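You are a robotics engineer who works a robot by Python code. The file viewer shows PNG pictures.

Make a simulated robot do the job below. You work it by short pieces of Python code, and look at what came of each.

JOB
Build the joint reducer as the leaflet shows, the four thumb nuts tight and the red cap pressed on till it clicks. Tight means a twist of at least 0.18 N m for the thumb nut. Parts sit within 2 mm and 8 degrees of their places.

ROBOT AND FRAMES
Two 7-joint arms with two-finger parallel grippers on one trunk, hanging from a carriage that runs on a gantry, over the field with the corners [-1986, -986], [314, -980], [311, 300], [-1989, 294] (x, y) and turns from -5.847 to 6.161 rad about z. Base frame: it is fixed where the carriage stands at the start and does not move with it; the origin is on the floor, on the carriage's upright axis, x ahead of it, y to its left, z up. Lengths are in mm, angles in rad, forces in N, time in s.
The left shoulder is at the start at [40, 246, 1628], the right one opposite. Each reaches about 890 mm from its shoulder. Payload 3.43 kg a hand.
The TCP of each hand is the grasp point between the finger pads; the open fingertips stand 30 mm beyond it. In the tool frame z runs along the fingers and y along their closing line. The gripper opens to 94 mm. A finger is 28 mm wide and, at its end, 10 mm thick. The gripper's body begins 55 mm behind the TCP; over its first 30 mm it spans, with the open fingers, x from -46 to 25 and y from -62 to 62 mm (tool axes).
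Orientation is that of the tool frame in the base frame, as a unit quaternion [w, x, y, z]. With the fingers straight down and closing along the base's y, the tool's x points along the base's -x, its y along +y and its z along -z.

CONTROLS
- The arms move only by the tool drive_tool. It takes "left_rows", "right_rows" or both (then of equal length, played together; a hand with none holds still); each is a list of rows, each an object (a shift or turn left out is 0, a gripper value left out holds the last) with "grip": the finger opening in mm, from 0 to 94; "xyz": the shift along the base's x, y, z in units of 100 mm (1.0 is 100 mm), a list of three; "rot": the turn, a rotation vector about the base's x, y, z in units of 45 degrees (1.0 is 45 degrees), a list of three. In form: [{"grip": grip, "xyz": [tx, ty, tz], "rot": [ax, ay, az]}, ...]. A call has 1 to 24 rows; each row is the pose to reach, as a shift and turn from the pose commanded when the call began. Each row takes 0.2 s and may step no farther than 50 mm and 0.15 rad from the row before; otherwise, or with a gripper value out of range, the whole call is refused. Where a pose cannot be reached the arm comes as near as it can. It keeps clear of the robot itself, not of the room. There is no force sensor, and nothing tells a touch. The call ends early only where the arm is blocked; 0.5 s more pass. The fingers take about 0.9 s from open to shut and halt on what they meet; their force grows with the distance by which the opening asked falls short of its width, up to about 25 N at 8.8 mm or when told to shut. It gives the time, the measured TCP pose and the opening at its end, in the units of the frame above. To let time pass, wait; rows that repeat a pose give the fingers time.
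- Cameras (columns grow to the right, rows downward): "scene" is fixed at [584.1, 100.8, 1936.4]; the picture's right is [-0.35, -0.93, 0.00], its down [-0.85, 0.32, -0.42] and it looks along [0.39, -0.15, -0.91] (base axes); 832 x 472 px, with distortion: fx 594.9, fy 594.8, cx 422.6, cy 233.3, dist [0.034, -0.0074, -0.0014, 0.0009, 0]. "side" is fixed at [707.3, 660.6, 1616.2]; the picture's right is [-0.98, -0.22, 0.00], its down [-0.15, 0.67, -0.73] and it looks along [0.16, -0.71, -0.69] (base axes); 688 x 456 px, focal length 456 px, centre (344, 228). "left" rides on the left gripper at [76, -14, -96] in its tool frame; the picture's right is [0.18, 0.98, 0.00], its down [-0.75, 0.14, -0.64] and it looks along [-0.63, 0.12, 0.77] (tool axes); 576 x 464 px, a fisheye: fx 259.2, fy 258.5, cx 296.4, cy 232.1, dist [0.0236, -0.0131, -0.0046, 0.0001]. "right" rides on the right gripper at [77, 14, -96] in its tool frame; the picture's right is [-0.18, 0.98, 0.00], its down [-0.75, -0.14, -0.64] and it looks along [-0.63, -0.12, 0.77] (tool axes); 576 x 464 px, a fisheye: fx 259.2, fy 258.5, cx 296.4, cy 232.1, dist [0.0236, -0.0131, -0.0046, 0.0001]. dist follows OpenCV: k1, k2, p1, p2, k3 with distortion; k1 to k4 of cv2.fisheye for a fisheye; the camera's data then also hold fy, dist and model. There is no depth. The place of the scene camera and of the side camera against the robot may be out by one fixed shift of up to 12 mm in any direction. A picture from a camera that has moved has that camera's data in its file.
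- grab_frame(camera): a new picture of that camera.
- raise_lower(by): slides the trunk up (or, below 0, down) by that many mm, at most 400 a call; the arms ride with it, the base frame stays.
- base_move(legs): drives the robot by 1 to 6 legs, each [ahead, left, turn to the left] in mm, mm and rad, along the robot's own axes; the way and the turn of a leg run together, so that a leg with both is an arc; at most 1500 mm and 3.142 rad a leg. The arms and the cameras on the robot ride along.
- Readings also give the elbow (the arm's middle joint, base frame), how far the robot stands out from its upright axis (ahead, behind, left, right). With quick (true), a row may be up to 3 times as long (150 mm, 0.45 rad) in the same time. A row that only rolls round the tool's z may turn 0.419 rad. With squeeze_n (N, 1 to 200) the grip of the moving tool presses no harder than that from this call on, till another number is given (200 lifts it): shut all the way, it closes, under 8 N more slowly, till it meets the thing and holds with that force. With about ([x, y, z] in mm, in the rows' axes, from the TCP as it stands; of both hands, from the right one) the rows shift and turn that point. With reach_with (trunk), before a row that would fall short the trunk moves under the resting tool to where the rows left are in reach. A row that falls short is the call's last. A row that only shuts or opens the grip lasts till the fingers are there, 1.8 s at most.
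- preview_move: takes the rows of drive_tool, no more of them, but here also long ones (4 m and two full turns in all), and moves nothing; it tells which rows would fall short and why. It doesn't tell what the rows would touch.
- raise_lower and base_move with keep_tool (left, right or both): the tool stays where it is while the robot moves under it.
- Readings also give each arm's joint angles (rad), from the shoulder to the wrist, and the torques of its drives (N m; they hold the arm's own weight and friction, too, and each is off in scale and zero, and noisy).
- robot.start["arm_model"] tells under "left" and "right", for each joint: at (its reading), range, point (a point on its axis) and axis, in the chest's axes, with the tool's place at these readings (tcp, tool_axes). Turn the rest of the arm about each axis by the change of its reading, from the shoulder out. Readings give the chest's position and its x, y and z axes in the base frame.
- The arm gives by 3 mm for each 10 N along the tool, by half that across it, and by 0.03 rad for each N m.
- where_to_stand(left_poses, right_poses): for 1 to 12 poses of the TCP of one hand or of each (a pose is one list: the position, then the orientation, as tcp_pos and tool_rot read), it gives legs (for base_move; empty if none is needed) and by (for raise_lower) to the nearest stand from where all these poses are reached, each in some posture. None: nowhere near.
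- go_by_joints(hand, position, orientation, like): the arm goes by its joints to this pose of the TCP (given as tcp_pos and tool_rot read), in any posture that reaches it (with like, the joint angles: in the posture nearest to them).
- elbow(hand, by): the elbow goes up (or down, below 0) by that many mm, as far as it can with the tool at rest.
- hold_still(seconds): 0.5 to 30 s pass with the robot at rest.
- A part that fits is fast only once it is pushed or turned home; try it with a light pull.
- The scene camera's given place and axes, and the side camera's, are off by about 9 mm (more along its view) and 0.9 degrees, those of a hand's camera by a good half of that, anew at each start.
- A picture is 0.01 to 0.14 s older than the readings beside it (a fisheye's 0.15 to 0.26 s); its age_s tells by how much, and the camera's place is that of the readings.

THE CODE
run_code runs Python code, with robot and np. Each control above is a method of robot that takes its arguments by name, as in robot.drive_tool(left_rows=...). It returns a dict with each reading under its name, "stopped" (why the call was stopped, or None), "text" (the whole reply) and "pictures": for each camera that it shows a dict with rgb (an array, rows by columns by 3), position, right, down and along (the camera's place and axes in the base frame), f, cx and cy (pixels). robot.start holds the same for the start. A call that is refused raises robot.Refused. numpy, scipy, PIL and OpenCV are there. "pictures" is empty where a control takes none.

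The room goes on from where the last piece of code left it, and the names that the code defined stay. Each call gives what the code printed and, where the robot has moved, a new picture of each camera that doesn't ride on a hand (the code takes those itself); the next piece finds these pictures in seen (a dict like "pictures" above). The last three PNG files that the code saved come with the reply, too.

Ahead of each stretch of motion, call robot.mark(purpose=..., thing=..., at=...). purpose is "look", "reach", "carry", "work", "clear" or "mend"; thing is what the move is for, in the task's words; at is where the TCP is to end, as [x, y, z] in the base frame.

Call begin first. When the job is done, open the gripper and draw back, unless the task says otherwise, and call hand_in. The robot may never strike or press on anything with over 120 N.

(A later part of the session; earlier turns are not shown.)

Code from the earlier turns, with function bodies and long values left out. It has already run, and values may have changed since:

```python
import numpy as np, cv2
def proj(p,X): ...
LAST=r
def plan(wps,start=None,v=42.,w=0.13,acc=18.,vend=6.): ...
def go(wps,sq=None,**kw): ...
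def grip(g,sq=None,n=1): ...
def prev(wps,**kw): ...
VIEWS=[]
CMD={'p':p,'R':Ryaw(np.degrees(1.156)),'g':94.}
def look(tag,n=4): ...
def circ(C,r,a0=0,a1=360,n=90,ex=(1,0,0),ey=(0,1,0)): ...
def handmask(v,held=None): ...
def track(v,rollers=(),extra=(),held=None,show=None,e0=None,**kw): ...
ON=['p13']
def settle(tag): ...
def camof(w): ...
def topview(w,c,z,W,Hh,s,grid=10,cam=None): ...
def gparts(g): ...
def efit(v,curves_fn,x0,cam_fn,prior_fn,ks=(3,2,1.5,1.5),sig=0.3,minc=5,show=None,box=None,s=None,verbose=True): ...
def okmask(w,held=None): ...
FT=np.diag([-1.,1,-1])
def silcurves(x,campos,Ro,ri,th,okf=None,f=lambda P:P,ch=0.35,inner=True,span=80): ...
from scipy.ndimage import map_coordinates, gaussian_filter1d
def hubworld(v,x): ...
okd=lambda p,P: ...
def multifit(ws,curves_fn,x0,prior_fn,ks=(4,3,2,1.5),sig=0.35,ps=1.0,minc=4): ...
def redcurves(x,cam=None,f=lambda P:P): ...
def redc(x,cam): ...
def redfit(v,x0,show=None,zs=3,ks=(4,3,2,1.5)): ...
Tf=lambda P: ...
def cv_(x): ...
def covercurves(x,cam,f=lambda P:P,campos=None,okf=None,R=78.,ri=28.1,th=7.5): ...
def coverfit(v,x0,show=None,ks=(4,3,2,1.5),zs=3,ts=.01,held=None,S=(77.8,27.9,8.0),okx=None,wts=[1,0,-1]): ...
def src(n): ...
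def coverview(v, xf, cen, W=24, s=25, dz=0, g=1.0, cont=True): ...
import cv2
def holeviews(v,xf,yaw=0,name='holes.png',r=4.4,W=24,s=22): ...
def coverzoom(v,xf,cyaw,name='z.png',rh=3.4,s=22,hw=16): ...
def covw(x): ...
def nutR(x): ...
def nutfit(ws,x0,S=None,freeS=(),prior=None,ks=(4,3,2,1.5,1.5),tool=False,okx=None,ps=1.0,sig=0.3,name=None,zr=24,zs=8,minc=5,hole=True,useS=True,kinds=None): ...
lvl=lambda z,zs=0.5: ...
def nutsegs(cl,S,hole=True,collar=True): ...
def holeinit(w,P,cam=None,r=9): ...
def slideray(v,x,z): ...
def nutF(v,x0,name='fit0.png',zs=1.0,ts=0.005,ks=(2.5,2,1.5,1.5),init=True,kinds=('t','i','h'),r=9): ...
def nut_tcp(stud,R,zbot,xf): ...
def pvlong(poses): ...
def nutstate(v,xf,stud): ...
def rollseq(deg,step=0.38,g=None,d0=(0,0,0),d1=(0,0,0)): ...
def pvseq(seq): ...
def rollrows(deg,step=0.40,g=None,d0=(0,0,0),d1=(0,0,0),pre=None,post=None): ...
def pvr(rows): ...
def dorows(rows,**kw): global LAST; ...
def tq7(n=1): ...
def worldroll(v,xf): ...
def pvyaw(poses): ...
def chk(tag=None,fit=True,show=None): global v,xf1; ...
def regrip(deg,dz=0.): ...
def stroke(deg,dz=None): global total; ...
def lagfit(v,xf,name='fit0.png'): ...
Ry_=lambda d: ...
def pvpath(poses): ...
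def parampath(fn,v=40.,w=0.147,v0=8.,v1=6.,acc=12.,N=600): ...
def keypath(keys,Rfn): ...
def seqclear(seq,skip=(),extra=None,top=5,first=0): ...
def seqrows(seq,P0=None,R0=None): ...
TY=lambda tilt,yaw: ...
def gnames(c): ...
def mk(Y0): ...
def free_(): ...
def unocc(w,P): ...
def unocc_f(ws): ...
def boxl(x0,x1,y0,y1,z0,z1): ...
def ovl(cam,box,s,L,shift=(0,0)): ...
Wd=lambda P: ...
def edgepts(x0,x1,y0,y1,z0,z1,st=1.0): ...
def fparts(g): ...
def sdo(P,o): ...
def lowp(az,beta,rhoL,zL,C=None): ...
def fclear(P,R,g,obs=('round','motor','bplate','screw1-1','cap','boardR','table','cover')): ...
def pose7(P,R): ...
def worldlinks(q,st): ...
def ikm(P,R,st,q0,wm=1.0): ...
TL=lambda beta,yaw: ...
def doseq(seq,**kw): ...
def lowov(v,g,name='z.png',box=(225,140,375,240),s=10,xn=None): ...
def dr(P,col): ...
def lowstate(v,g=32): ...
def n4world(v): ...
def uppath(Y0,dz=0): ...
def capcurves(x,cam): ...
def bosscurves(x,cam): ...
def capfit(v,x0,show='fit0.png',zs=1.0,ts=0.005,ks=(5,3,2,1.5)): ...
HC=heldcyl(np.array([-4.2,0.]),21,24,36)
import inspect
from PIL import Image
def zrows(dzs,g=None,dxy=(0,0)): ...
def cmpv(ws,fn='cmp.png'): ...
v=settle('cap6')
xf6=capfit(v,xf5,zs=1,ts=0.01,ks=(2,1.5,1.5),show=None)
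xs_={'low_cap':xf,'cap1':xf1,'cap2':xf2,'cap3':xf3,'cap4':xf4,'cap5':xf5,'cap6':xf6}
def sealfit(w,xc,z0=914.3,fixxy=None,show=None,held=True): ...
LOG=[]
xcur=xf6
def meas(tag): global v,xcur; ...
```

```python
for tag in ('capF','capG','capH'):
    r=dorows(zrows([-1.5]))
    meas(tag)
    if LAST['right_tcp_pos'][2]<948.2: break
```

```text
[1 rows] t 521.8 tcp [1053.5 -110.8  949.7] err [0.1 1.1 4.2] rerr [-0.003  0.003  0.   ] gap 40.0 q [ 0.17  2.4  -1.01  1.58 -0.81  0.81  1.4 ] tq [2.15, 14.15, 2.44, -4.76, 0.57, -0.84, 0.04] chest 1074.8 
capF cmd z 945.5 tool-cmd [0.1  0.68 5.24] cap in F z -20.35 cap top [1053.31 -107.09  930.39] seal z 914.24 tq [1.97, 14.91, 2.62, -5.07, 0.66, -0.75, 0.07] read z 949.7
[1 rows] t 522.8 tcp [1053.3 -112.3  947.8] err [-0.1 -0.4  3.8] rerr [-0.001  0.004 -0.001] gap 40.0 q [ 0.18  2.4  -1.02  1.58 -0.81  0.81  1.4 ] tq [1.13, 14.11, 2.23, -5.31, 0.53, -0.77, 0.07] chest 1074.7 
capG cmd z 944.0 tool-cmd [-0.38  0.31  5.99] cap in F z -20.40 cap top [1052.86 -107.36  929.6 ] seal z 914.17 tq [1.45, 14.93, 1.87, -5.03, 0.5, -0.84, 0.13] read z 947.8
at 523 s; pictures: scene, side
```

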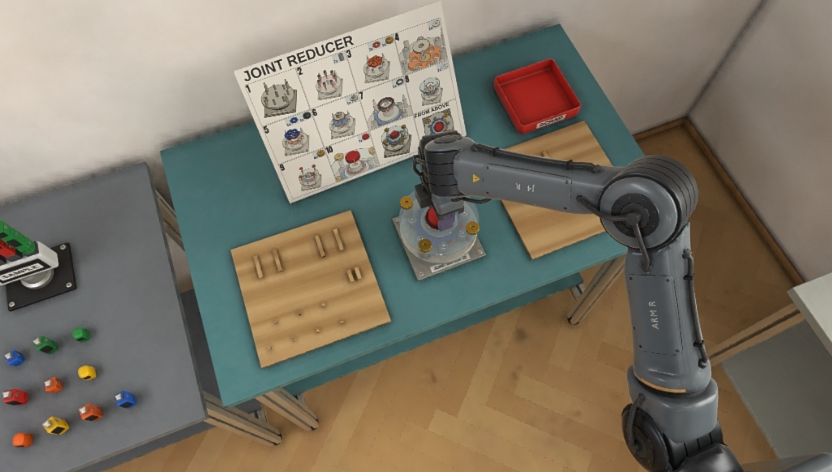

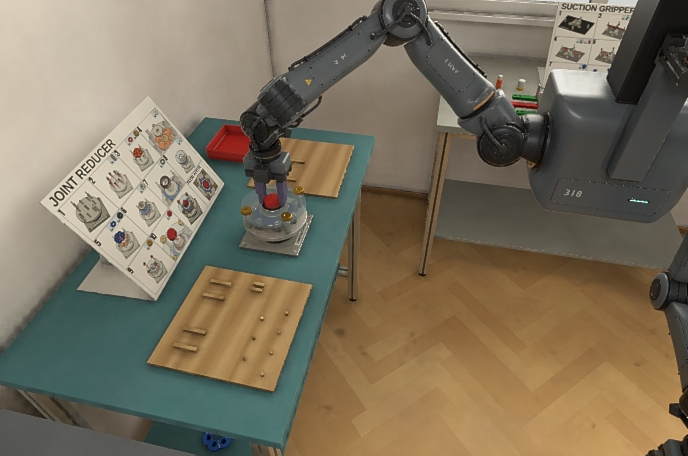

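```python
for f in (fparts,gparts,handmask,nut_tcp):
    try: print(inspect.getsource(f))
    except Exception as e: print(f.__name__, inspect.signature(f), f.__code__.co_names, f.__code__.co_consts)
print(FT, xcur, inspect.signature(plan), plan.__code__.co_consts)
cmpv([w for w in VIEWS if w['tag'] in('capC','capG')])
```

```text
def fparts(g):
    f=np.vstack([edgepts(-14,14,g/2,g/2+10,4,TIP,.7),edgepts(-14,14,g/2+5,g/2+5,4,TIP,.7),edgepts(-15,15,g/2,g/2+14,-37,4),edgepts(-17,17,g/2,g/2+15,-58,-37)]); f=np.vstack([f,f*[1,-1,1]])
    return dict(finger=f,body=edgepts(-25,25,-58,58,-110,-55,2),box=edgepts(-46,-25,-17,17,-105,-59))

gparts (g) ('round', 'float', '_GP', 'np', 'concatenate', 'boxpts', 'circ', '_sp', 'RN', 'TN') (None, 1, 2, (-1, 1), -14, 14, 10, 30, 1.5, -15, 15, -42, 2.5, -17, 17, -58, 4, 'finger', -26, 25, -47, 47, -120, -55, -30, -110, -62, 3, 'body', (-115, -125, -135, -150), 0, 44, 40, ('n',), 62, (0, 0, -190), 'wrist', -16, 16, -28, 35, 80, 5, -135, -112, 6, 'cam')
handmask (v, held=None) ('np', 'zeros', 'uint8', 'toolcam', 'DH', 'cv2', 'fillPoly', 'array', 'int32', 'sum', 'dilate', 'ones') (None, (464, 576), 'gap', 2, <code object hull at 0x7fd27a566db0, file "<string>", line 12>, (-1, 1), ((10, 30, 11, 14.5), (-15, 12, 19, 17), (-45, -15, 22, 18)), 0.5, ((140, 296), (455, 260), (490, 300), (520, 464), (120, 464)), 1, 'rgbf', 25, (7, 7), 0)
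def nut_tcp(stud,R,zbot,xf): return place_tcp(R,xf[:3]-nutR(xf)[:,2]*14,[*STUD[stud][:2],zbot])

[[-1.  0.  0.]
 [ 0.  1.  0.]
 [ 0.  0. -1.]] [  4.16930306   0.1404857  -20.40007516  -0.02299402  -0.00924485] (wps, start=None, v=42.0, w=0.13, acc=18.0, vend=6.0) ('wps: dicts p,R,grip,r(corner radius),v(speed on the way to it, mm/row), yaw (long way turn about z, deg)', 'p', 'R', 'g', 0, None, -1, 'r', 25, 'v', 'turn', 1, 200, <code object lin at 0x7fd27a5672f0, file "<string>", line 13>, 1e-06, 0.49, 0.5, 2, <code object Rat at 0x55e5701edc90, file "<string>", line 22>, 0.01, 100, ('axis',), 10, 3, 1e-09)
at 523 s; pictures: cmp.png
```

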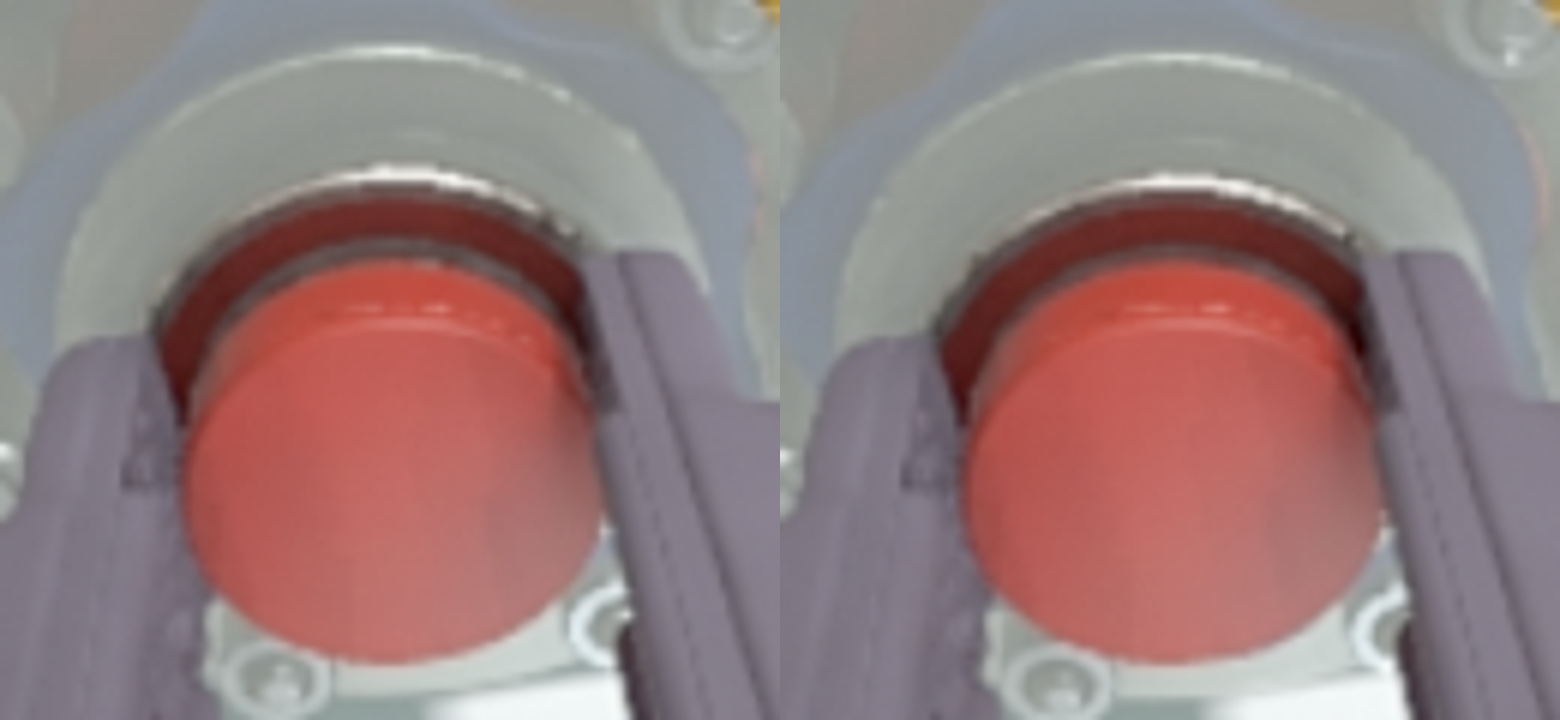

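```python
def gapm(w):
    cam=camof(w); xc=xs_[w['tag']]; top=w['T']+w['TR']@FT@xc[:3]
    im=w['rgbf']; red=im[...,0]-im[...,1]
    out=[]
    # edge rows near the middle column
    def edge(y0,y1,sign):
        ys=[]
        for u in range(297,314):
            p=gaussian_filter1d(red[:,u].astype(float),0.7); d=np.gradient(p)*sign
            i=int(y0)+np.argmax(d[int(y0):int(y1)+1]); a,b,c=d[i-1:i+2]; ys.append(i+0.5*(a-c)/(a-2*b+c))
        return np.mean(ys)
    pc=proj(cam,circ([top[0],top[1],top[2]-11.4],20.2,n=200))[:,1].min()
    po=proj(cam,circ([1053,-107.1,914.3 if w['tag']!='cap4' else 916.4],24.82,n=200))[:,1].min()
    pi_=proj(cam,circ([1053,-107.1,914.3 if w['tag']!='cap4' else 916.4],20.41,n=200))[:,1].min()
    return edge(pc-1,pc+2.5,1),edge(po-1.5,po+2.5,1),edge(pi_-2,pi_+1.5,-1),top
for w in VIEWS[173:]:
    a,b,c,top=gapm(w)
    print(w['tag'],'F~%.0f'%(3.3*((w['T'][2]-w['cmd']['p'][2] if isinstance(w['cmd'],dict) else w['T'][2]-w['cmd'][2])-0.4)),'cap edge %.2f seal out %.2f in %.2f'%(a,b,c),' gap out %.2f'%(a-b),'gap in %.2f'%(a-c),'top %.2f'%top[2])
```

```text
Traceback (most recent call last):
  File "code304", line 18, in <module>
    print(w['tag'],'F~%.0f'%(3.3*((w['T'][2]-w['cmd']['p'][2] if isinstance(w['cmd'],dict) else w['T'][2]-w['cmd'][2])-0.4)),'cap edge %.2f seal out %.2f in %.2f'%(a,b,c),' gap out %.2f'%(a-b),'gap in %.2f'%(a-c),'top %.2f'%top[2])
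                                                                                                          ~~~~~~~~^^^
IndexError: tuple index out of range
at 523 s; pictures: none, as the robot has not moved
```

```python
for w in VIEWS[173:]:
    a,b,c,top=gapm(w)
    print(w['tag'],'F~%.0f'%(3.3*((w['T'][2]-w['cmd'][0][2])-0.4)),'cap edge %.2f seal out %.2f in %.2f'%(a,b,c),' gap out %.2f'%(a-b),'gap in %.2f'%(a-c),'top %.2f'%top[2])
```

```text
low_cap F~-2 cap edge 170.93 seal out 155.35 in 162.27  gap out 15.57 gap in 8.65 top 939.90
cap1 F~5 cap edge 171.69 seal out 160.76 in 167.18  gap out 10.93 gap in 4.52 top 931.45
cap2 F~21 cap edge 172.64 seal out 162.34 in 168.43  gap out 10.30 gap in 4.20 top 929.70
cap3 F~27 cap edge 173.67 seal out 162.97 in 169.50  gap out 10.70 gap in 4.17 top 929.09
cap4 F~-5 cap edge 173.79 seal out 163.10 in 169.61  gap out 10.69 gap in 4.18 top 931.59
cap5 F~1 cap edge 173.74 seal out 159.09 in 166.22  gap out 14.64 gap in 7.52 top 935.56
cap6 F~-0 cap edge 173.52 seal out 150.40 in 156.93  gap out 23.12 gap in 16.58 top 949.26
capA F~7 cap edge 173.76 seal out 157.44 in 164.29  gap out 16.32 gap in 9.47 top 937.08
capB F~3 cap edge 173.75 seal out 159.88 in 166.78  gap out 13.88 gap in 6.97 top 934.63
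capC F~1 cap edge 173.71 seal out 162.23 in 168.92  gap out 11.47 gap in 4.78 top 930.98
capD F~7 cap edge 173.72 seal out 162.05 in 168.83  gap out 11.67 gap in 4.89 top 930.91
capE F~12 cap edge 173.71 seal out 162.09 in 168.87  gap out 11.62 gap in 4.84 top 930.67
capF F~16 cap edge 173.67 seal out 162.31 in 168.95  gap out 11.36 gap in 4.72 top 930.39
capG F~18 cap edge 173.76 seal out 163.22 in 169.59  gap out 10.54 gap in 4.16 top 929.60
at 523 s; pictures: none, as the robot has not moved
```

```python
r=dorows(zrows([-2.0]))
meas('capH'); a,b,c,top=gapm(v); print('gap out %.2f in %.2f'%(a-b,a-c))
robot.mark(purpose='work',thing='red cap',at=[1053.0,-111.3,951.0])
tz=v['T'][2]
dz=(tz+0.3+1.2)-CMD['p'][2]
r=dorows(zrows([dz*0.35,dz*0.7,dz*0.9,dz]))
meas('capI'); a,b,c,top=gapm(v); print('gap out %.2f in %.2f'%(a-b,a-c))
cmpv(VIEWS[-2:])
```

```text
[1 rows] t 523.8 tcp [1053.3 -112.2  947.8] err [-0.1 -0.3  5.8] rerr [-0.003  0.006 -0.001] gap 40.0 q [ 0.16  2.4  -1.02  1.58 -0.78  0.82  1.41] tq [1.21, 12.62, 1.3, -4.4, 0.67, -1.13, 0.09] chest 1074.7 
capH cmd z 942.0 tool-cmd [-0.31  0.34  8.02] cap in F z -20.43 cap top [1052.9  -107.35  929.59] seal z 914.14 tq [1.32, 12.83, 1.77, -4.33, 0.78, -1.06, 0.13] read z 947.8
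gap out 10.58 in 4.19
[4 rows] t 525.4 tcp [1052.  -112.1  949.7] err [-1.4 -0.2 -1.8] rerr [-0.003  0.006 -0.001] gap 40.0 q [ 0.16  2.41 -1.02  1.58 -0.79  0.82  1.4 ] tq [3.8, 21.78, 3.64, -7.75, 0.0, -0.3, 0.11] chest 1074.4 
capI cmd z 951.5 tool-cmd [-0.5   0.06 -0.36] cap in F z -20.39 cap top [1052.75 -107.67  930.77] seal z 914.49 tq [3.35, 21.27, 3.43, -8.14, 0.0, -0.28, 0.13] read z 949.8
gap out 10.58 in 4.14
at 526 s; pictures: scene, side, cmp.png
```

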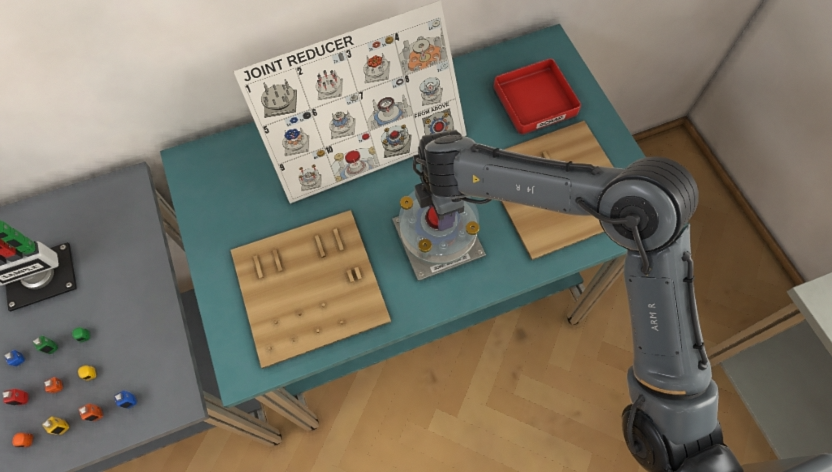

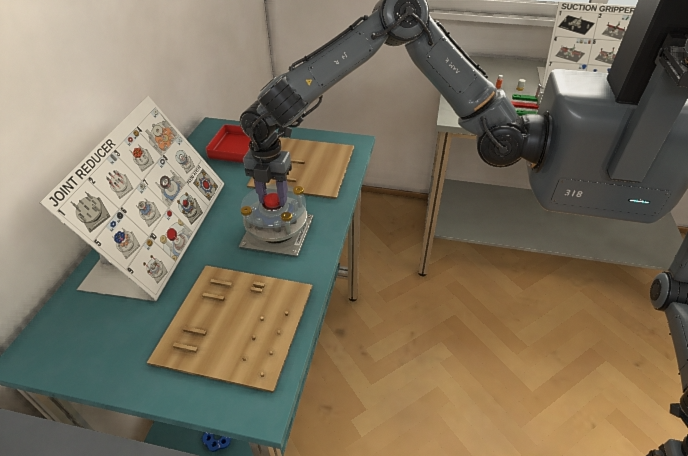

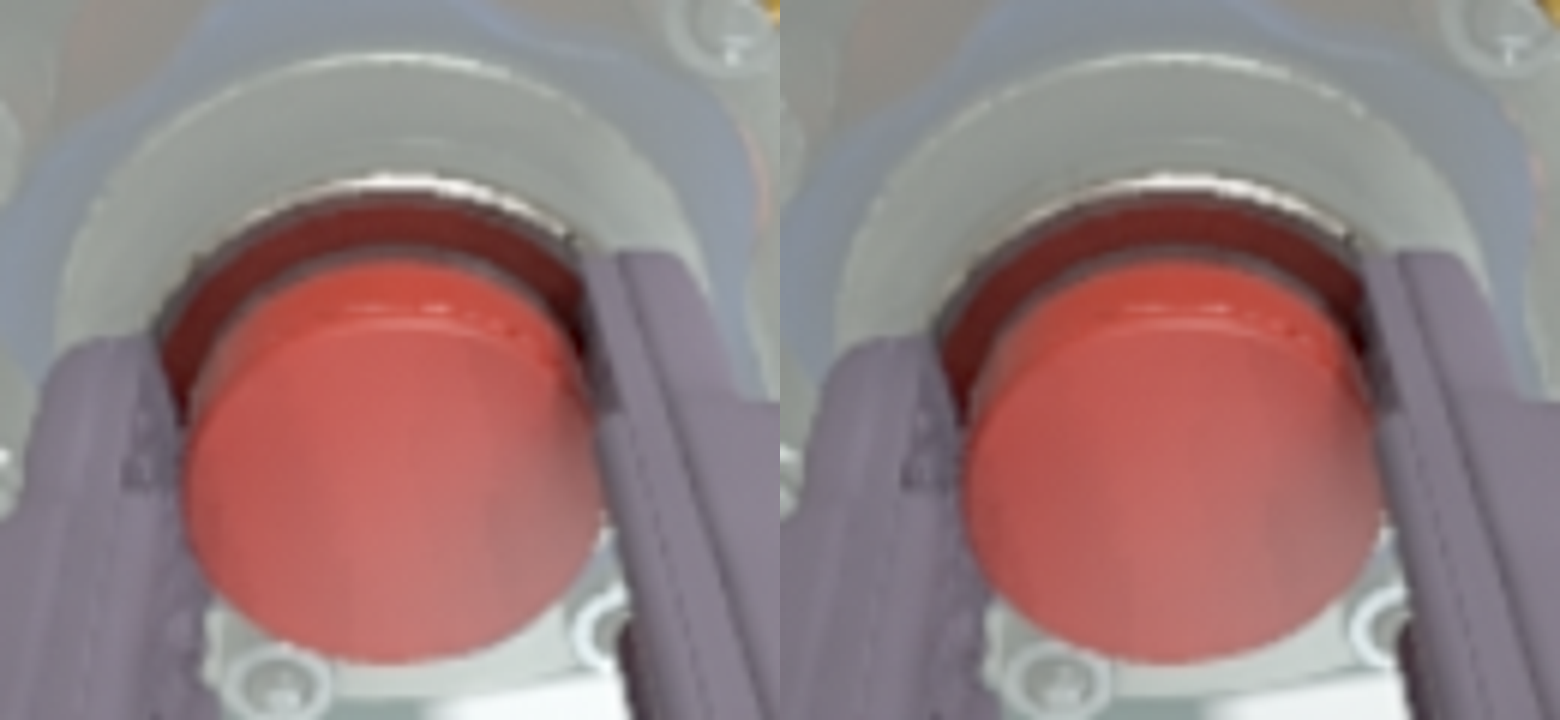

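```python
robot.mark(purpose='work',thing='red cap',at=[1053.0,-111.3,950.0])
r=dorows(zrows([-1.8,-3.2]))
meas('capJ'); a,b,c,top=gapm(v); print('gap out %.2f in %.2f'%(a-b,a-c))
p=CMD['p'].copy()
W=[dict(p=p+[0,0,55],R=CMD['R'],g=56.,r=30),dict(p=np.array([985.,-150.,1075.]),R=CMD['R'],g=70.)]
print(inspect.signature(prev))
prev(W)
```

```text
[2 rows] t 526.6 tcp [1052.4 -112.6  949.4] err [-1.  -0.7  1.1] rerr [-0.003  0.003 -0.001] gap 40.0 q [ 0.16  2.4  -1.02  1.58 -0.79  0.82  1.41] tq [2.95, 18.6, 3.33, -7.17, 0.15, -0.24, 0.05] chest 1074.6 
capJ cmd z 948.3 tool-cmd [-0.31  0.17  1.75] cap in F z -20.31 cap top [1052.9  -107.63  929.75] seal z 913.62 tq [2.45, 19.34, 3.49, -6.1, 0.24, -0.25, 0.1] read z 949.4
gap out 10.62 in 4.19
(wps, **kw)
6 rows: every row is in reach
at 527 s; pictures: scene, side
```

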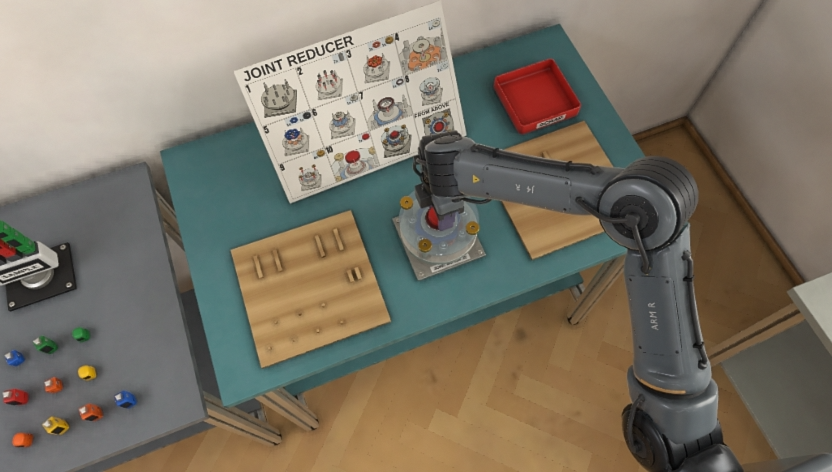

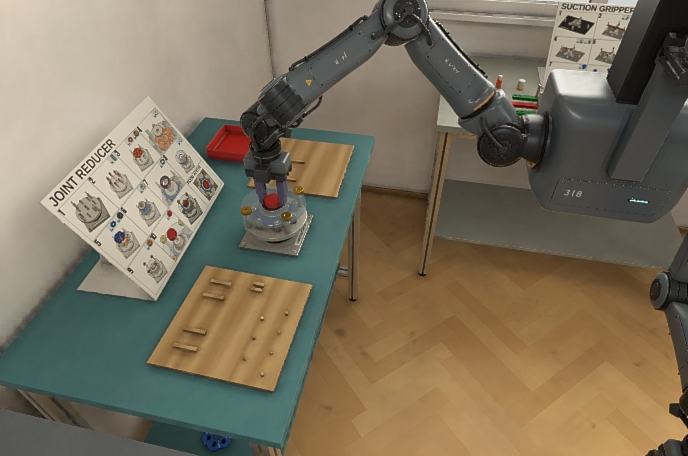

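```python
robot.mark(purpose='clear',thing='red cap',at=[985.0,-150.0,1075.0])
grip(56.)
print('gap',LAST['right_finger_gap'])
if LAST['right_finger_gap']>48:
    go(W)
    v=settle('final'); track(v,rollers=ON)
    Image.fromarray(np.clip(v['rgbf'],0,255).astype(np.uint8)).resize((1152,928),Image.BICUBIC).save('final_hand.png')
    Image.fromarray(topview(v,[1053,-107.5],920,220,220,4.5)).save('final_top.png')
```

```text
[1 rows] t 527.8 tcp [1051.9 -111.   947.4] err [-1.5  0.9 -0.9] rerr [-0.003  0.003 -0.001] gap 56.1 q [ 0.16  2.4  -1.02  1.58 -0.78  0.81  1.41] tq [3.04, 20.13, 4.11, -6.28, 0.17, -0.03, 0.12] chest 1074.5 
gap 56.1
[6 rows] t 529.4 tcp [ 983.3 -148.9 1075.8] err [-1.7  1.1  0.8] rerr [-0.    -0.003  0.   ] gap 69.9 q [ 0.46  2.56 -0.8   1.66 -1.4   0.84  1.12] tq [0.02, 14.65, 5.51, -6.28, 0.14, 0.11, 0.06] chest 1074.1 
look final 190 n 4 of 5 tcp [ 982.96 -150.   1075.85] err [-2.04 -0.    0.85] [ 0.0002  0.0045 -0.0012]
track final e [1.01 0.58 0.39] [ 0.0002 -0.0009  0.0006] n 155 med 0.18 tool [ 983.97 -149.42 1076.24]
at 530 s; pictures: scene, side, final_hand.png, final_top.png
```

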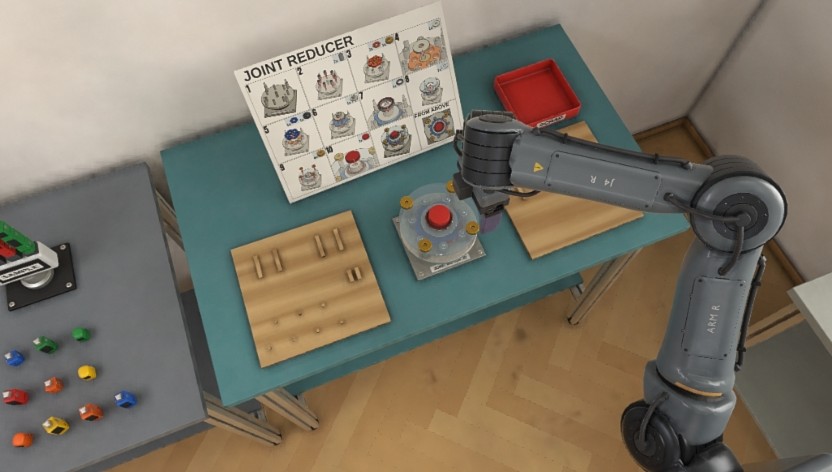

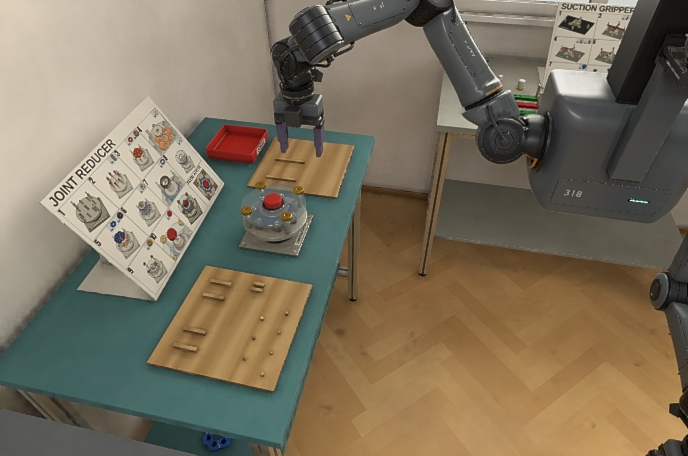

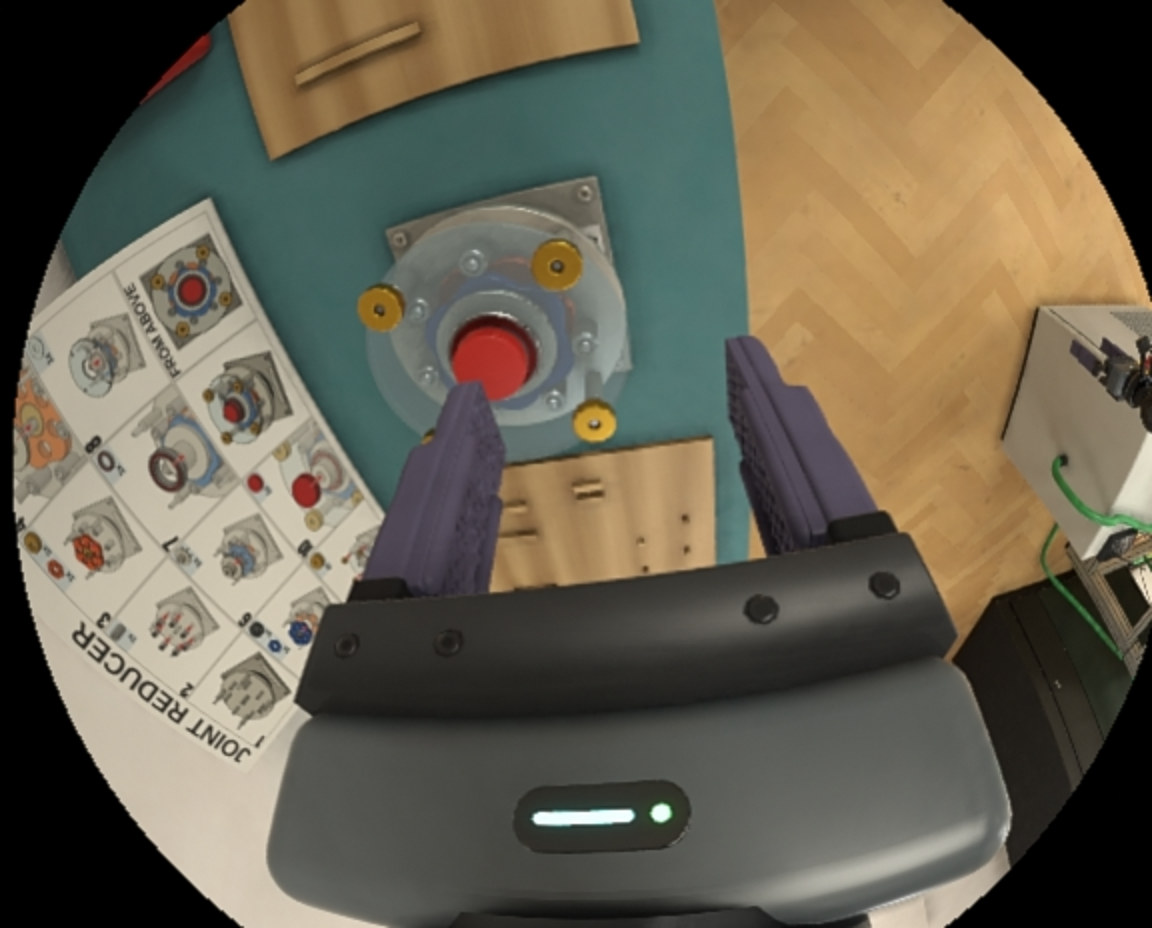

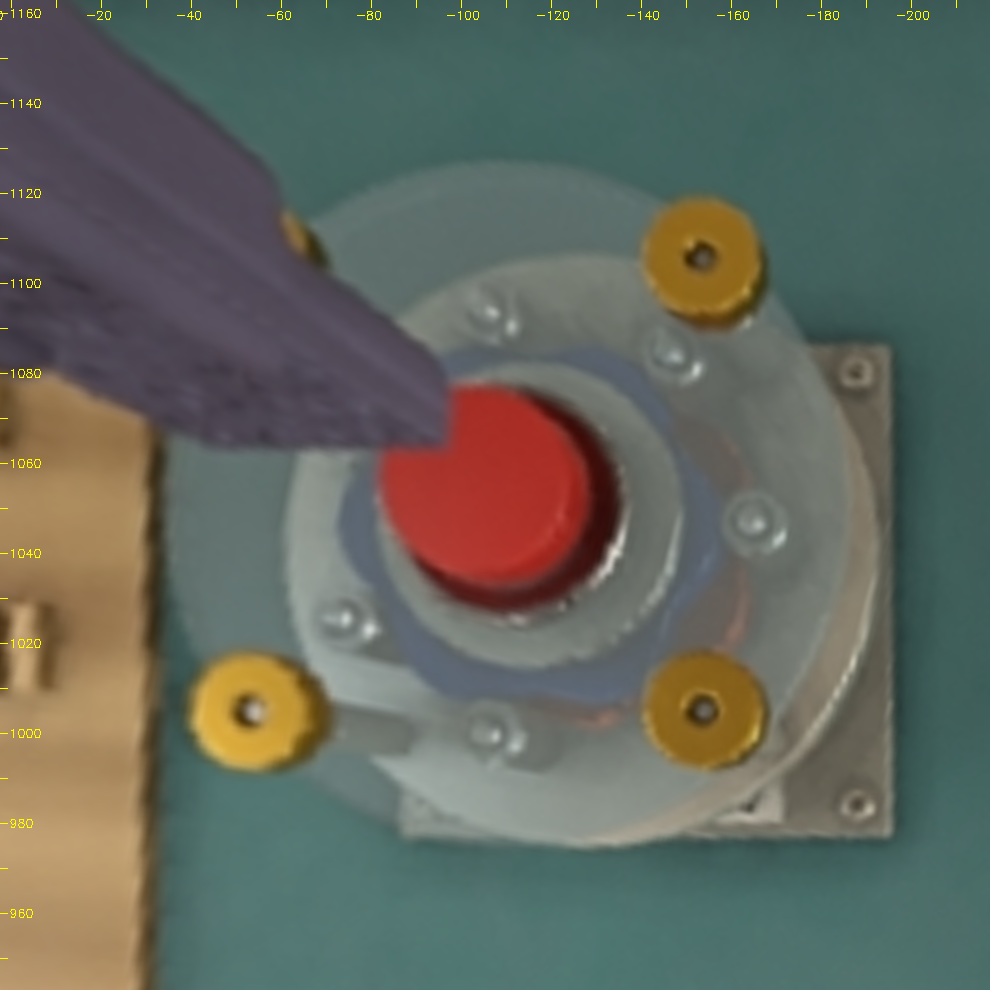

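```python
cam=camof(v); okf=okmask(v)
def cv2_(x):
    C=silcurves(np.r_[x[:3],0,0],cam['position'],20.2,5,11.75,okf=okf,ch=0.4,inner=False,span=80)
    return [(C[0][0],dict(C[0][1],wts=[1,-1,0],k=1.5)),(C[1][0],dict(C[1][1],wts=[1,0,0],k=1.2))]
x0=np.array([1052.9,-107.5,929.6])
x,sg=efit(v,cv2_,x0,lambda x:cam,lambda x:(x-x0)/[0.3,0.3,3],ks=(1.5,1.5,1.2),minc=4,show='fit0.png')
print('cap top',x.round(2),sg.round(2))
ims=[]
for c,box in (('scene',(380,165,500,285)),('side',(225,160,325,260))):
    a=np.mean([robot.grab_frame(camera=c)['pictures'][c]['rgb'].astype(float) for _ in range(4)],0)
    ims.append(np.array(Image.fromarray(a.astype(np.uint8)).crop(box).resize((720,720),Image.BICUBIC)))
Image.fromarray(np.hstack(ims)).save('final_zoom.png')
```

```text
efit n 61 med 0.16 per [(21, -0.1), (40, -0.12)]
cap top [1053.12 -107.89  930.26] [0.15 0.23 0.52]
at 530 s; pictures: fit0.png, final_zoom.png
```

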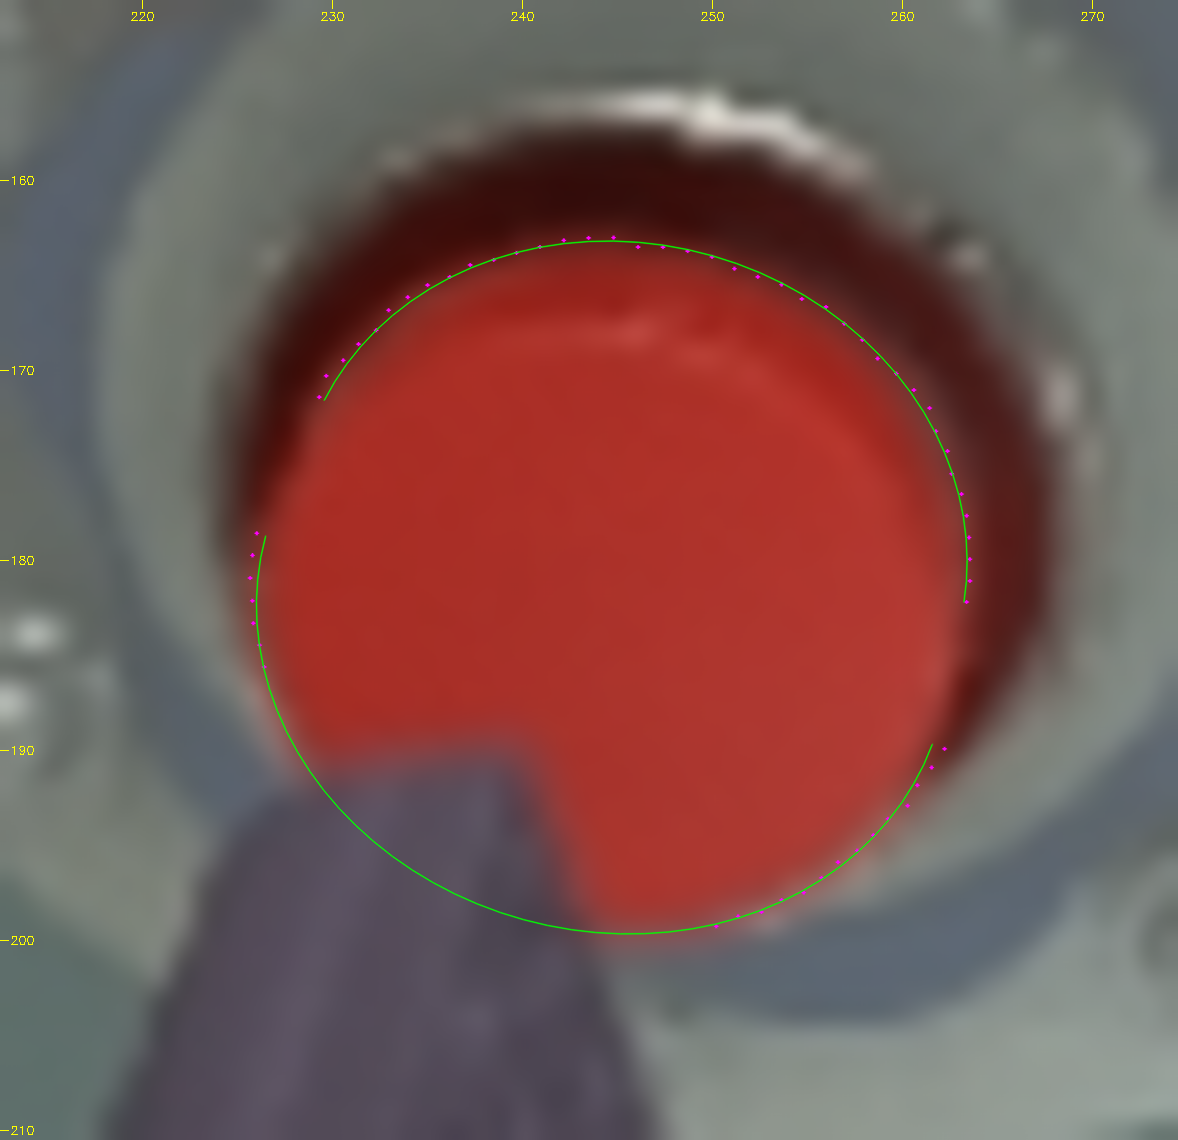

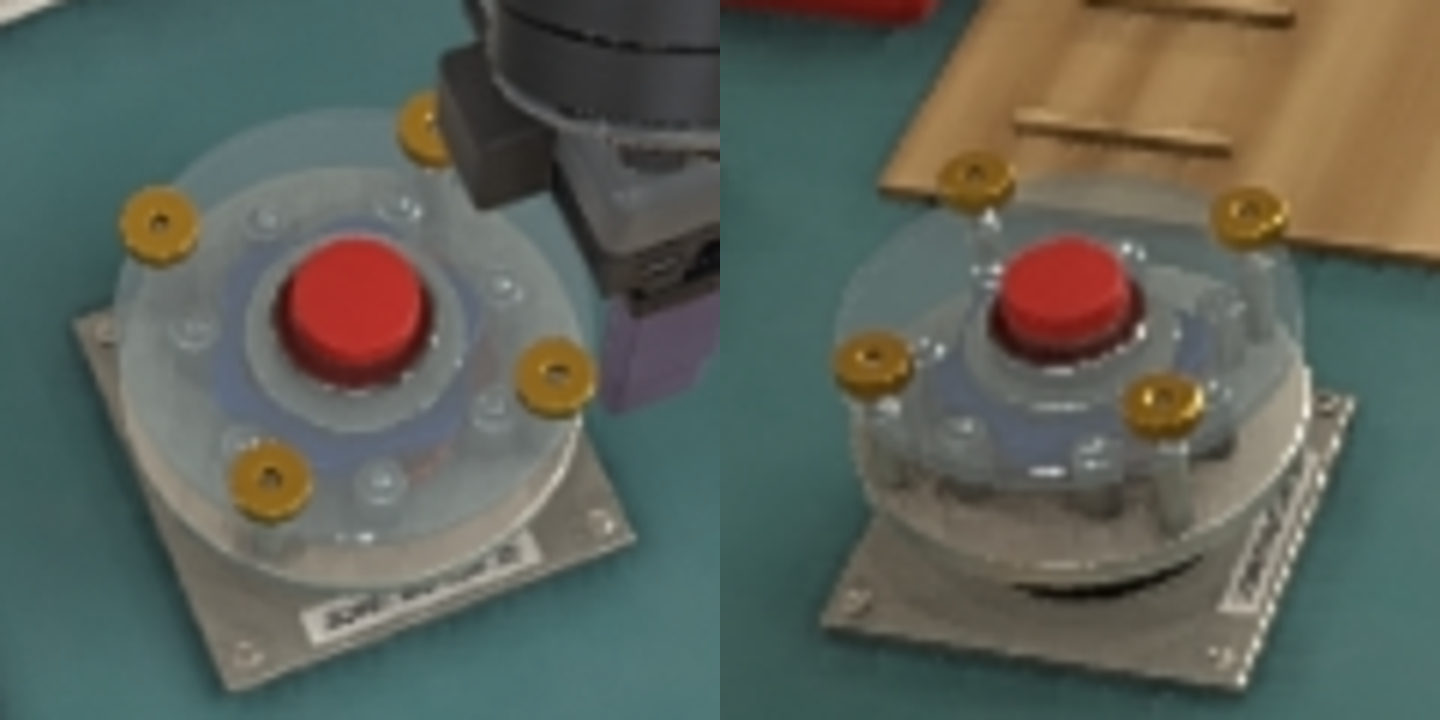

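```python
from scipy.ndimage import shift as ndshift
# 1) hand camera: cap against seal in the same picture, same colour weights as before
res_=[]
for i in range(3):
    import io,contextlib
    with contextlib.redirect_stdout(io.StringIO()):
        w=look('final%d'%i); track(w,rollers=ON)
    cam=camof(w); okf=okmask(w)
    def cv3_(x):
        C=silcurves(np.r_[x[:3],0,0],cam['position'],x[3],5,11.75,okf=okf,ch=0.4,inner=False,span=80)
        return [(P,dict(o,wts=[1,-1,0],k=1.3)) for P,o in C]
    x0=np.array([1052.9,-107.5,929.6,20.2])
    x,sg=efit(w,cv3_,x0,lambda x:cam,lambda x:(x-x0)/[0.2,0.2,3,0.3],ks=(1.5,1.5,1.2),minc=4,verbose=False)
    print('cap',x.round(2),sg.round(2))
# 2) side camera: shift of the cap's silhouette from the earlier picture at a known height (939.9)
A=np.array(Image.open('side_now.png')).astype(float)
ps=[robot.grab_frame(camera='side')['pictures']['side'] for _ in range(8)]
Bm=np.mean([p['rgb'].astype(float) for p in ps],0); sc=ps[0]
def redness(im): return im[...,0]-im[...,1]
pa=proj(sc,np.array([[1053.27,-107.88,939.9],[1052.9,-107.5,929.6],[1052.9,-107.5,930.9]])); print(pa.round(2))
for nm,im in (('before',A),('now',Bm)):
    r_=redness(im)[186:214,269:275].mean(1); print(nm,np.round(r_).astype(int).tolist())
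Image.fromarray(np.hstack([np.array(Image.fromarray(i.astype(np.uint8)).crop((250,180,295,220)).resize((720,640),Image.BICUBIC)) for i in (A,Bm)])).save('cmp.png')
```

```text
cap [1053.27 -107.71  930.51   19.96] [0.13 0.17 0.41 0.08]
cap [1053.29 -107.72  930.48   19.95] [0.13 0.17 0.41 0.08]
cap [1053.26 -107.71  930.55   19.96] [0.13 0.17 0.41 0.08]
[[270.98 194.89]
 [271.56 198.42]
 [271.5  197.99]]
before [7, 6, 10, 28, 61, 92, 104, 107, 106, 105, 104, 103, 102, 102, 99, 95, 87, 67, 39, 18, 9, 8, 12, 16, 12, 4, 0, -2]
now [8, 7, 4, 1, -3, 0, 22, 63, 99, 117, 121, 122, 123, 123, 123, 122, 120, 113, 103, 94, 78, 54, 35, 27, 16, 4, -2, -4]
at 530 s; pictures: cmp.png
```

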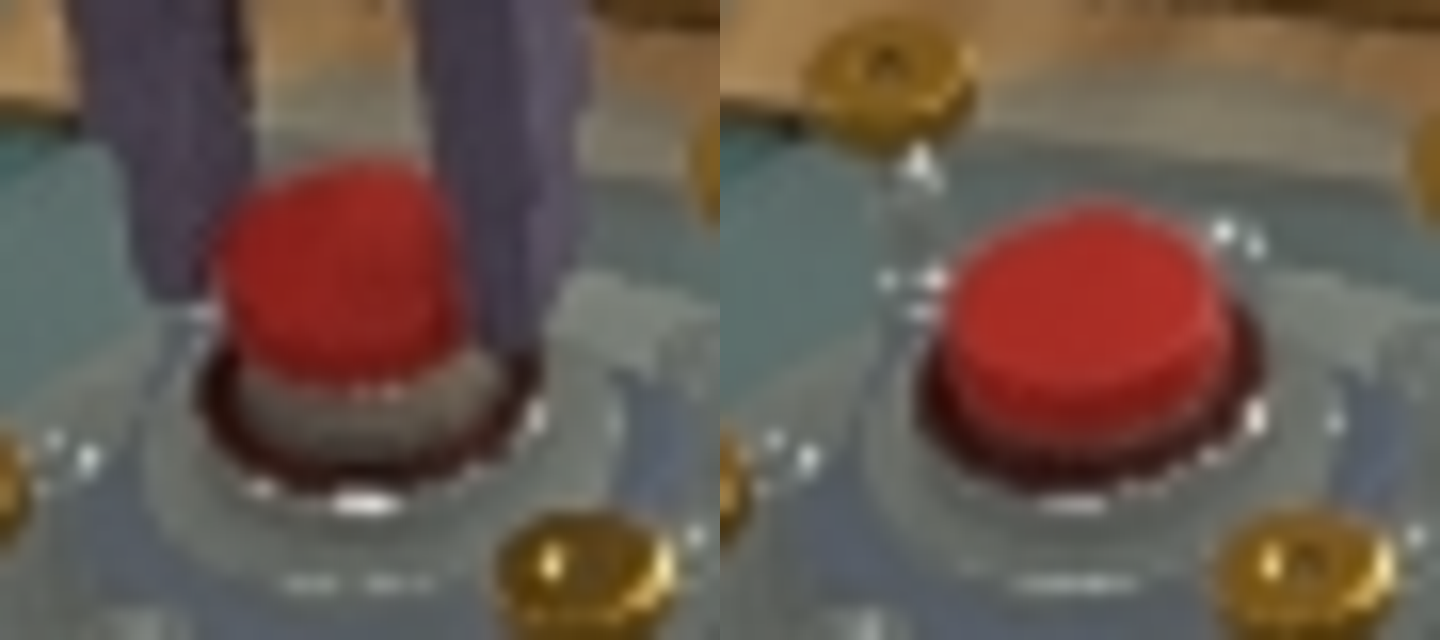

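```python
for w in VIEWS[-4:]:
    cam=camof(w)
    okf0=okmask(w)
    capP=np.vstack([circ([1052.9,-107.5,930.2-dz],21.5,n=40) for dz in (0,12)])
    m=np.zeros((464,576),np.uint8); cv2.fillConvexPoly(m,cv2.convexHull(np.round(proj(cam,capP)).astype(np.int32)),1); m=cv2.dilate(m,np.ones((3,3),np.uint8))
    def okf(p,P):
        u=np.clip(np.round(p[:,0]).astype(int),0,575); vv=np.clip(np.round(p[:,1]).astype(int),0,463)
        return okf0(p,P)&(m[vv,u]==0)
    def cvs(x):
        C=redcurves(np.r_[x[:3],0,0,x[3],20.41]); p=proj(cam,C[0][0]); s=np.sign(np.sum(p[:-1,0]*p[1:,1]-p[1:,0]*p[:-1,1]))
        C[0][1].update(pol=-s,k=2,ok=okf); return C[:1]
    x0=np.array([1052.9,-107.4,914.2,24.82])
    x,sg=efit(w,cvs,x0,lambda x:cam,lambda x:(x-x0)/[0.2,0.2,3,0.1],ks=(2,1.5,1.5),minc=2,verbose=False,show='fit0.png')
    print(w['tag'],'seal',x.round(2),sg.round(2),'tool',w['T'].round(2))
import os
print(os.getcwd(), sorted(os.listdir('.'))[-60:])
```

```text
final seal [1053.12 -107.48  913.91   24.75] [0.13 0.17 0.51 0.08] tool [ 983.97 -149.42 1076.24]
final0 seal [1053.12 -107.48  913.95   24.74] [0.13 0.17 0.52 0.08] tool [ 983.95 -149.48 1076.35]
final1 seal [1053.16 -107.51  913.91   24.74] [0.13 0.17 0.5  0.08] tool [ 984.02 -149.44 1076.25]
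final2 seal [1053.12 -107.5   913.93   24.77] [0.13 0.17 0.51 0.08] tool [ 983.94 -149.42 1076.32]
/workdir/runs/start0 ['.link', '.mark', '.new', '.shown', 'a.png', 'b.png', 'c.png', 'cal.py', 'cf.py', 'cmp.png', 'col.py', 'cur.png', 'final_hand.png', 'final_top.png', 'final_zoom.png', 'fit.png', 'fit0.png', 'fit1.png', 'geo.py', 'holes.png', 'kin.py', 'mot.py', 'now.json', 'pics', 'printed.txt', 'right_now.png', 'sc.png', 'scene_now.png', 'side_now.png', 'trk.png', 'trk.py', 'z.png', 'z2.png']
at 530 s; pictures: fit0.png
```

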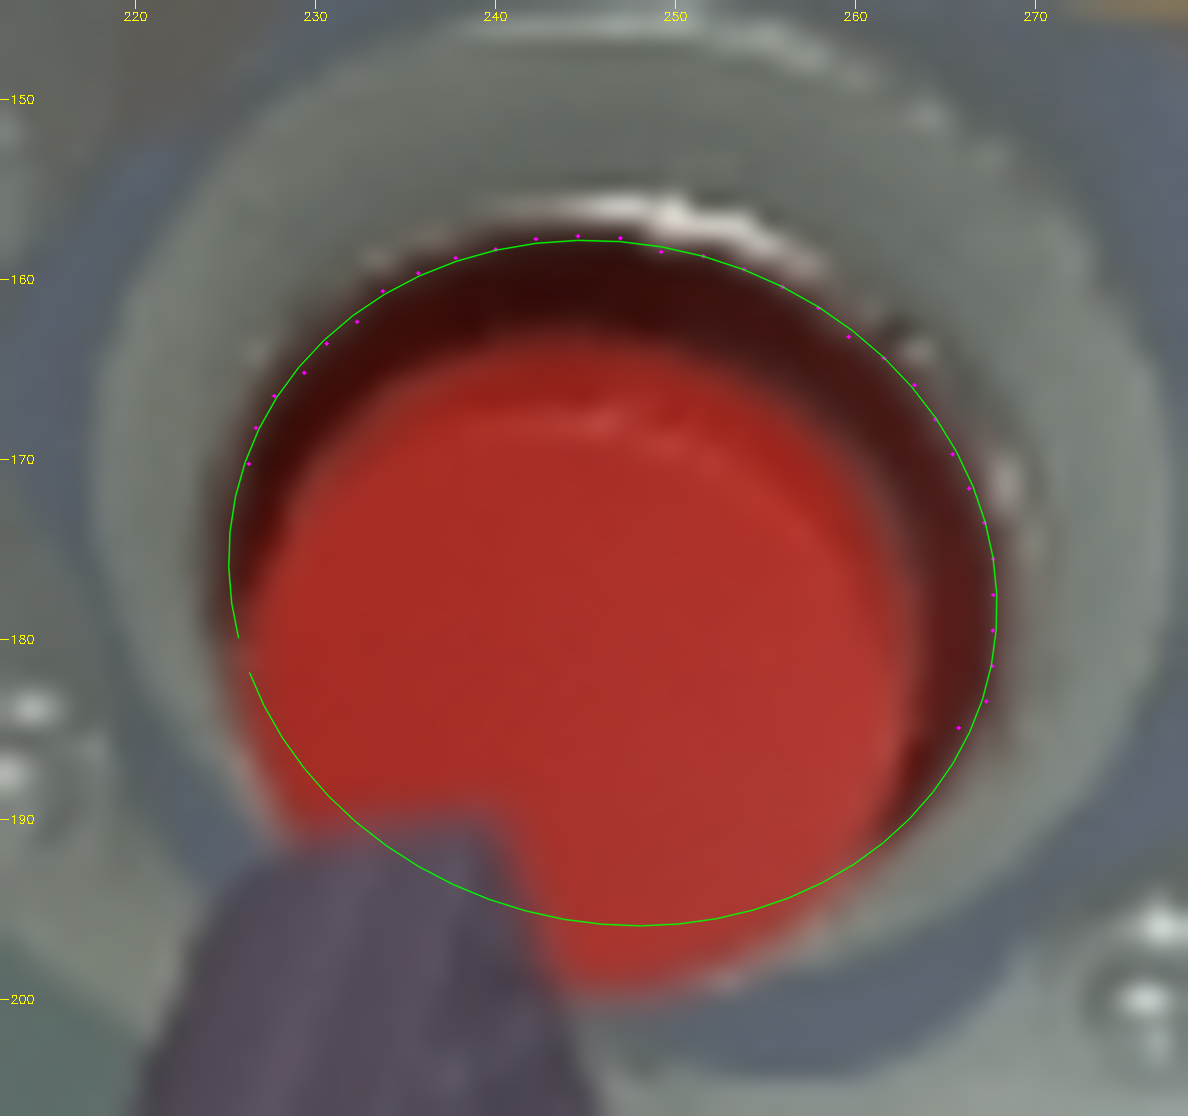

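```python
fl=sorted([f for f in os.listdir('pics') if f.endswith('.png')],key=lambda f:os.path.getmtime('pics/'+f))
print(len(fl)); print([f for f in fl if 'side' in f][-45:])
```

```text
1484
['1410_side.png', '947_side.png', '288_side.png', '658_side.png', '1282_side.png', '366_side.png', '638_side.png', '138_side.png', '1058_side.png', '1494_side.png', '1214_side.png', '1352_side.png', '412_side.png', '888_side.png', '421_side.png', '1145_side.png', '798_side.png', '1596_side.png', '1777_side.png', '602_side.png', '1456_side.png', '1290_side.png', '1505_side.png', '271_side.png', '900_side.png', '1854_side.png', '358_side.png', '841_side.png', '1607_side.png', '635_side.png', '569_side.png', '379_side.png', '1755_side.png', '013_side.png', '772_side.png', '806_side.png', '158_side.png', '1671_side.png', '636_side.png', '348_side.png', '000_side.png', '963_side.png', '532_side.png', '1468_side.png', '1792_side.png']
at 530 s; pictures: none, as the robot has not moved
```

```python
fl=sorted([f for f in os.listdir('pics') if f.endswith('.png')],key=lambda f:int(f.split('_')[0]))
print([f for f in fl if int(f.split('_')[0])>int(fl[-1].split('_')[0])-190])
```

```text
['1667_right.png', '1668_right.png', '1669_right.png', '1670_right.png', '1671_scene.png', '1671_side.png', '1675_right.png', '1676_right.png', '1677_right.png', '1678_right.png', '1679_right.png', '1680_side.png', '1680_scene.png', '1683_right.png', '1684_right.png', '1685_right.png', '1686_right.png', '1687_right.png', '1688_scene.png', '1688_side.png', '1689_right.png', '1690_scene.png', '1691_side.png', '1694_right.png', '1695_right.png', '1696_right.png', '1697_right.png', '1698_right.png', '1699_scene.png', '1699_side.png', '1702_right.png', '1703_right.png', '1704_right.png', '1705_right.png', '1706_right.png',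 '1707_scene.png', '1707_side.png', '1710_right.png', '1711_right.png', '1712_right.png', '1713_right.png', '1714_right.png', '1715_side.png', '1715_scene.png', '1718_right.png', '1719_right.png', '1720_right.png', '1721_right.png', '1722_right.png', '1723_side.png', '1723_scene.png', '1726_right.png', '1727_right.png', '1728_right.png', '1729_right.png', '1730_right.png', '1731_scene.png', '1731_side.png', '1734_right.png', '1735_right.png', '1736_right.png', '1737_right.png', '1738_right.png', '1739_side.png', '1739_scene.png', '1742_right.png', '1743_right.png', '1744_right.png', '1745_right.png', '1746_right.png', '1747_scene.png', '1747_side.png', '1750_right.png', '1751_right.png', '1752_right.png', '1753_right.png', '1754_right.png', '1755_scene.png', '1755_side.png', '1758_right.png', '1759_right.png', '1760_right.png', '1761_right.png', '1762_right.png', '1765_right.png', '1766_right.png', '1767_right.png', '1768_right.png', '1769_right.png', '1772_right.png', '1773_right.png', '1774_right.png', '1775_right.png', '1776_right.png', '1777_scene.png', '1777_side.png', '1780_right.png', '1781_right.png', '1782_right.png', '1783_right.png', '1784_right.png', '1787_right.png', '1788_right.png', '1789_right.png', '1790_right.png', '1791_right.png', '1792_scene.png', '1792_side.png', '1795_right.png', '1796_right.png', '1797_right.png', '1798_right.png', '1799_right.png', '1802_right.png', '1803_right.png', '1804_right.png', '1805_right.png', '1806_right.png', '1807_side.png', '1807_scene.png', '1810_right.png', '1811_right.png', '1812_right.png', '1813_right.png', '1814_right.png', '1816_scene.png', '1816_side.png', '1820_right.png', '1821_right.png', '1822_right.png', '1823_right.png', '1824_right.png', '1825_scene.png', '1825_side.png', '1826_scene.png', '1827_scene.png',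 '1828_scene.png', '1829_scene.png', '1830_side.png', '1831_side.png', '1832_side.png', '1833_side.png', '1834_right.png', '1835_right.png', '1836_right.png', '1837_right.png', '1838_right.png', '1839_right.png', '1840_right.png', '1841_right.png', '1842_right.png', '1843_right.png', '1844_right.png', '1845_right.png', '1846_right.png', '1847_right.png', '1848_right.png', '1849_side.png', '1850_side.png', '1851_side.png', '1852_side.png', '1853_side.png', '1854_side.png', '1855_side.png', '1856_side.png']
at 530 s; pictures: none, as the robot has not moved
```

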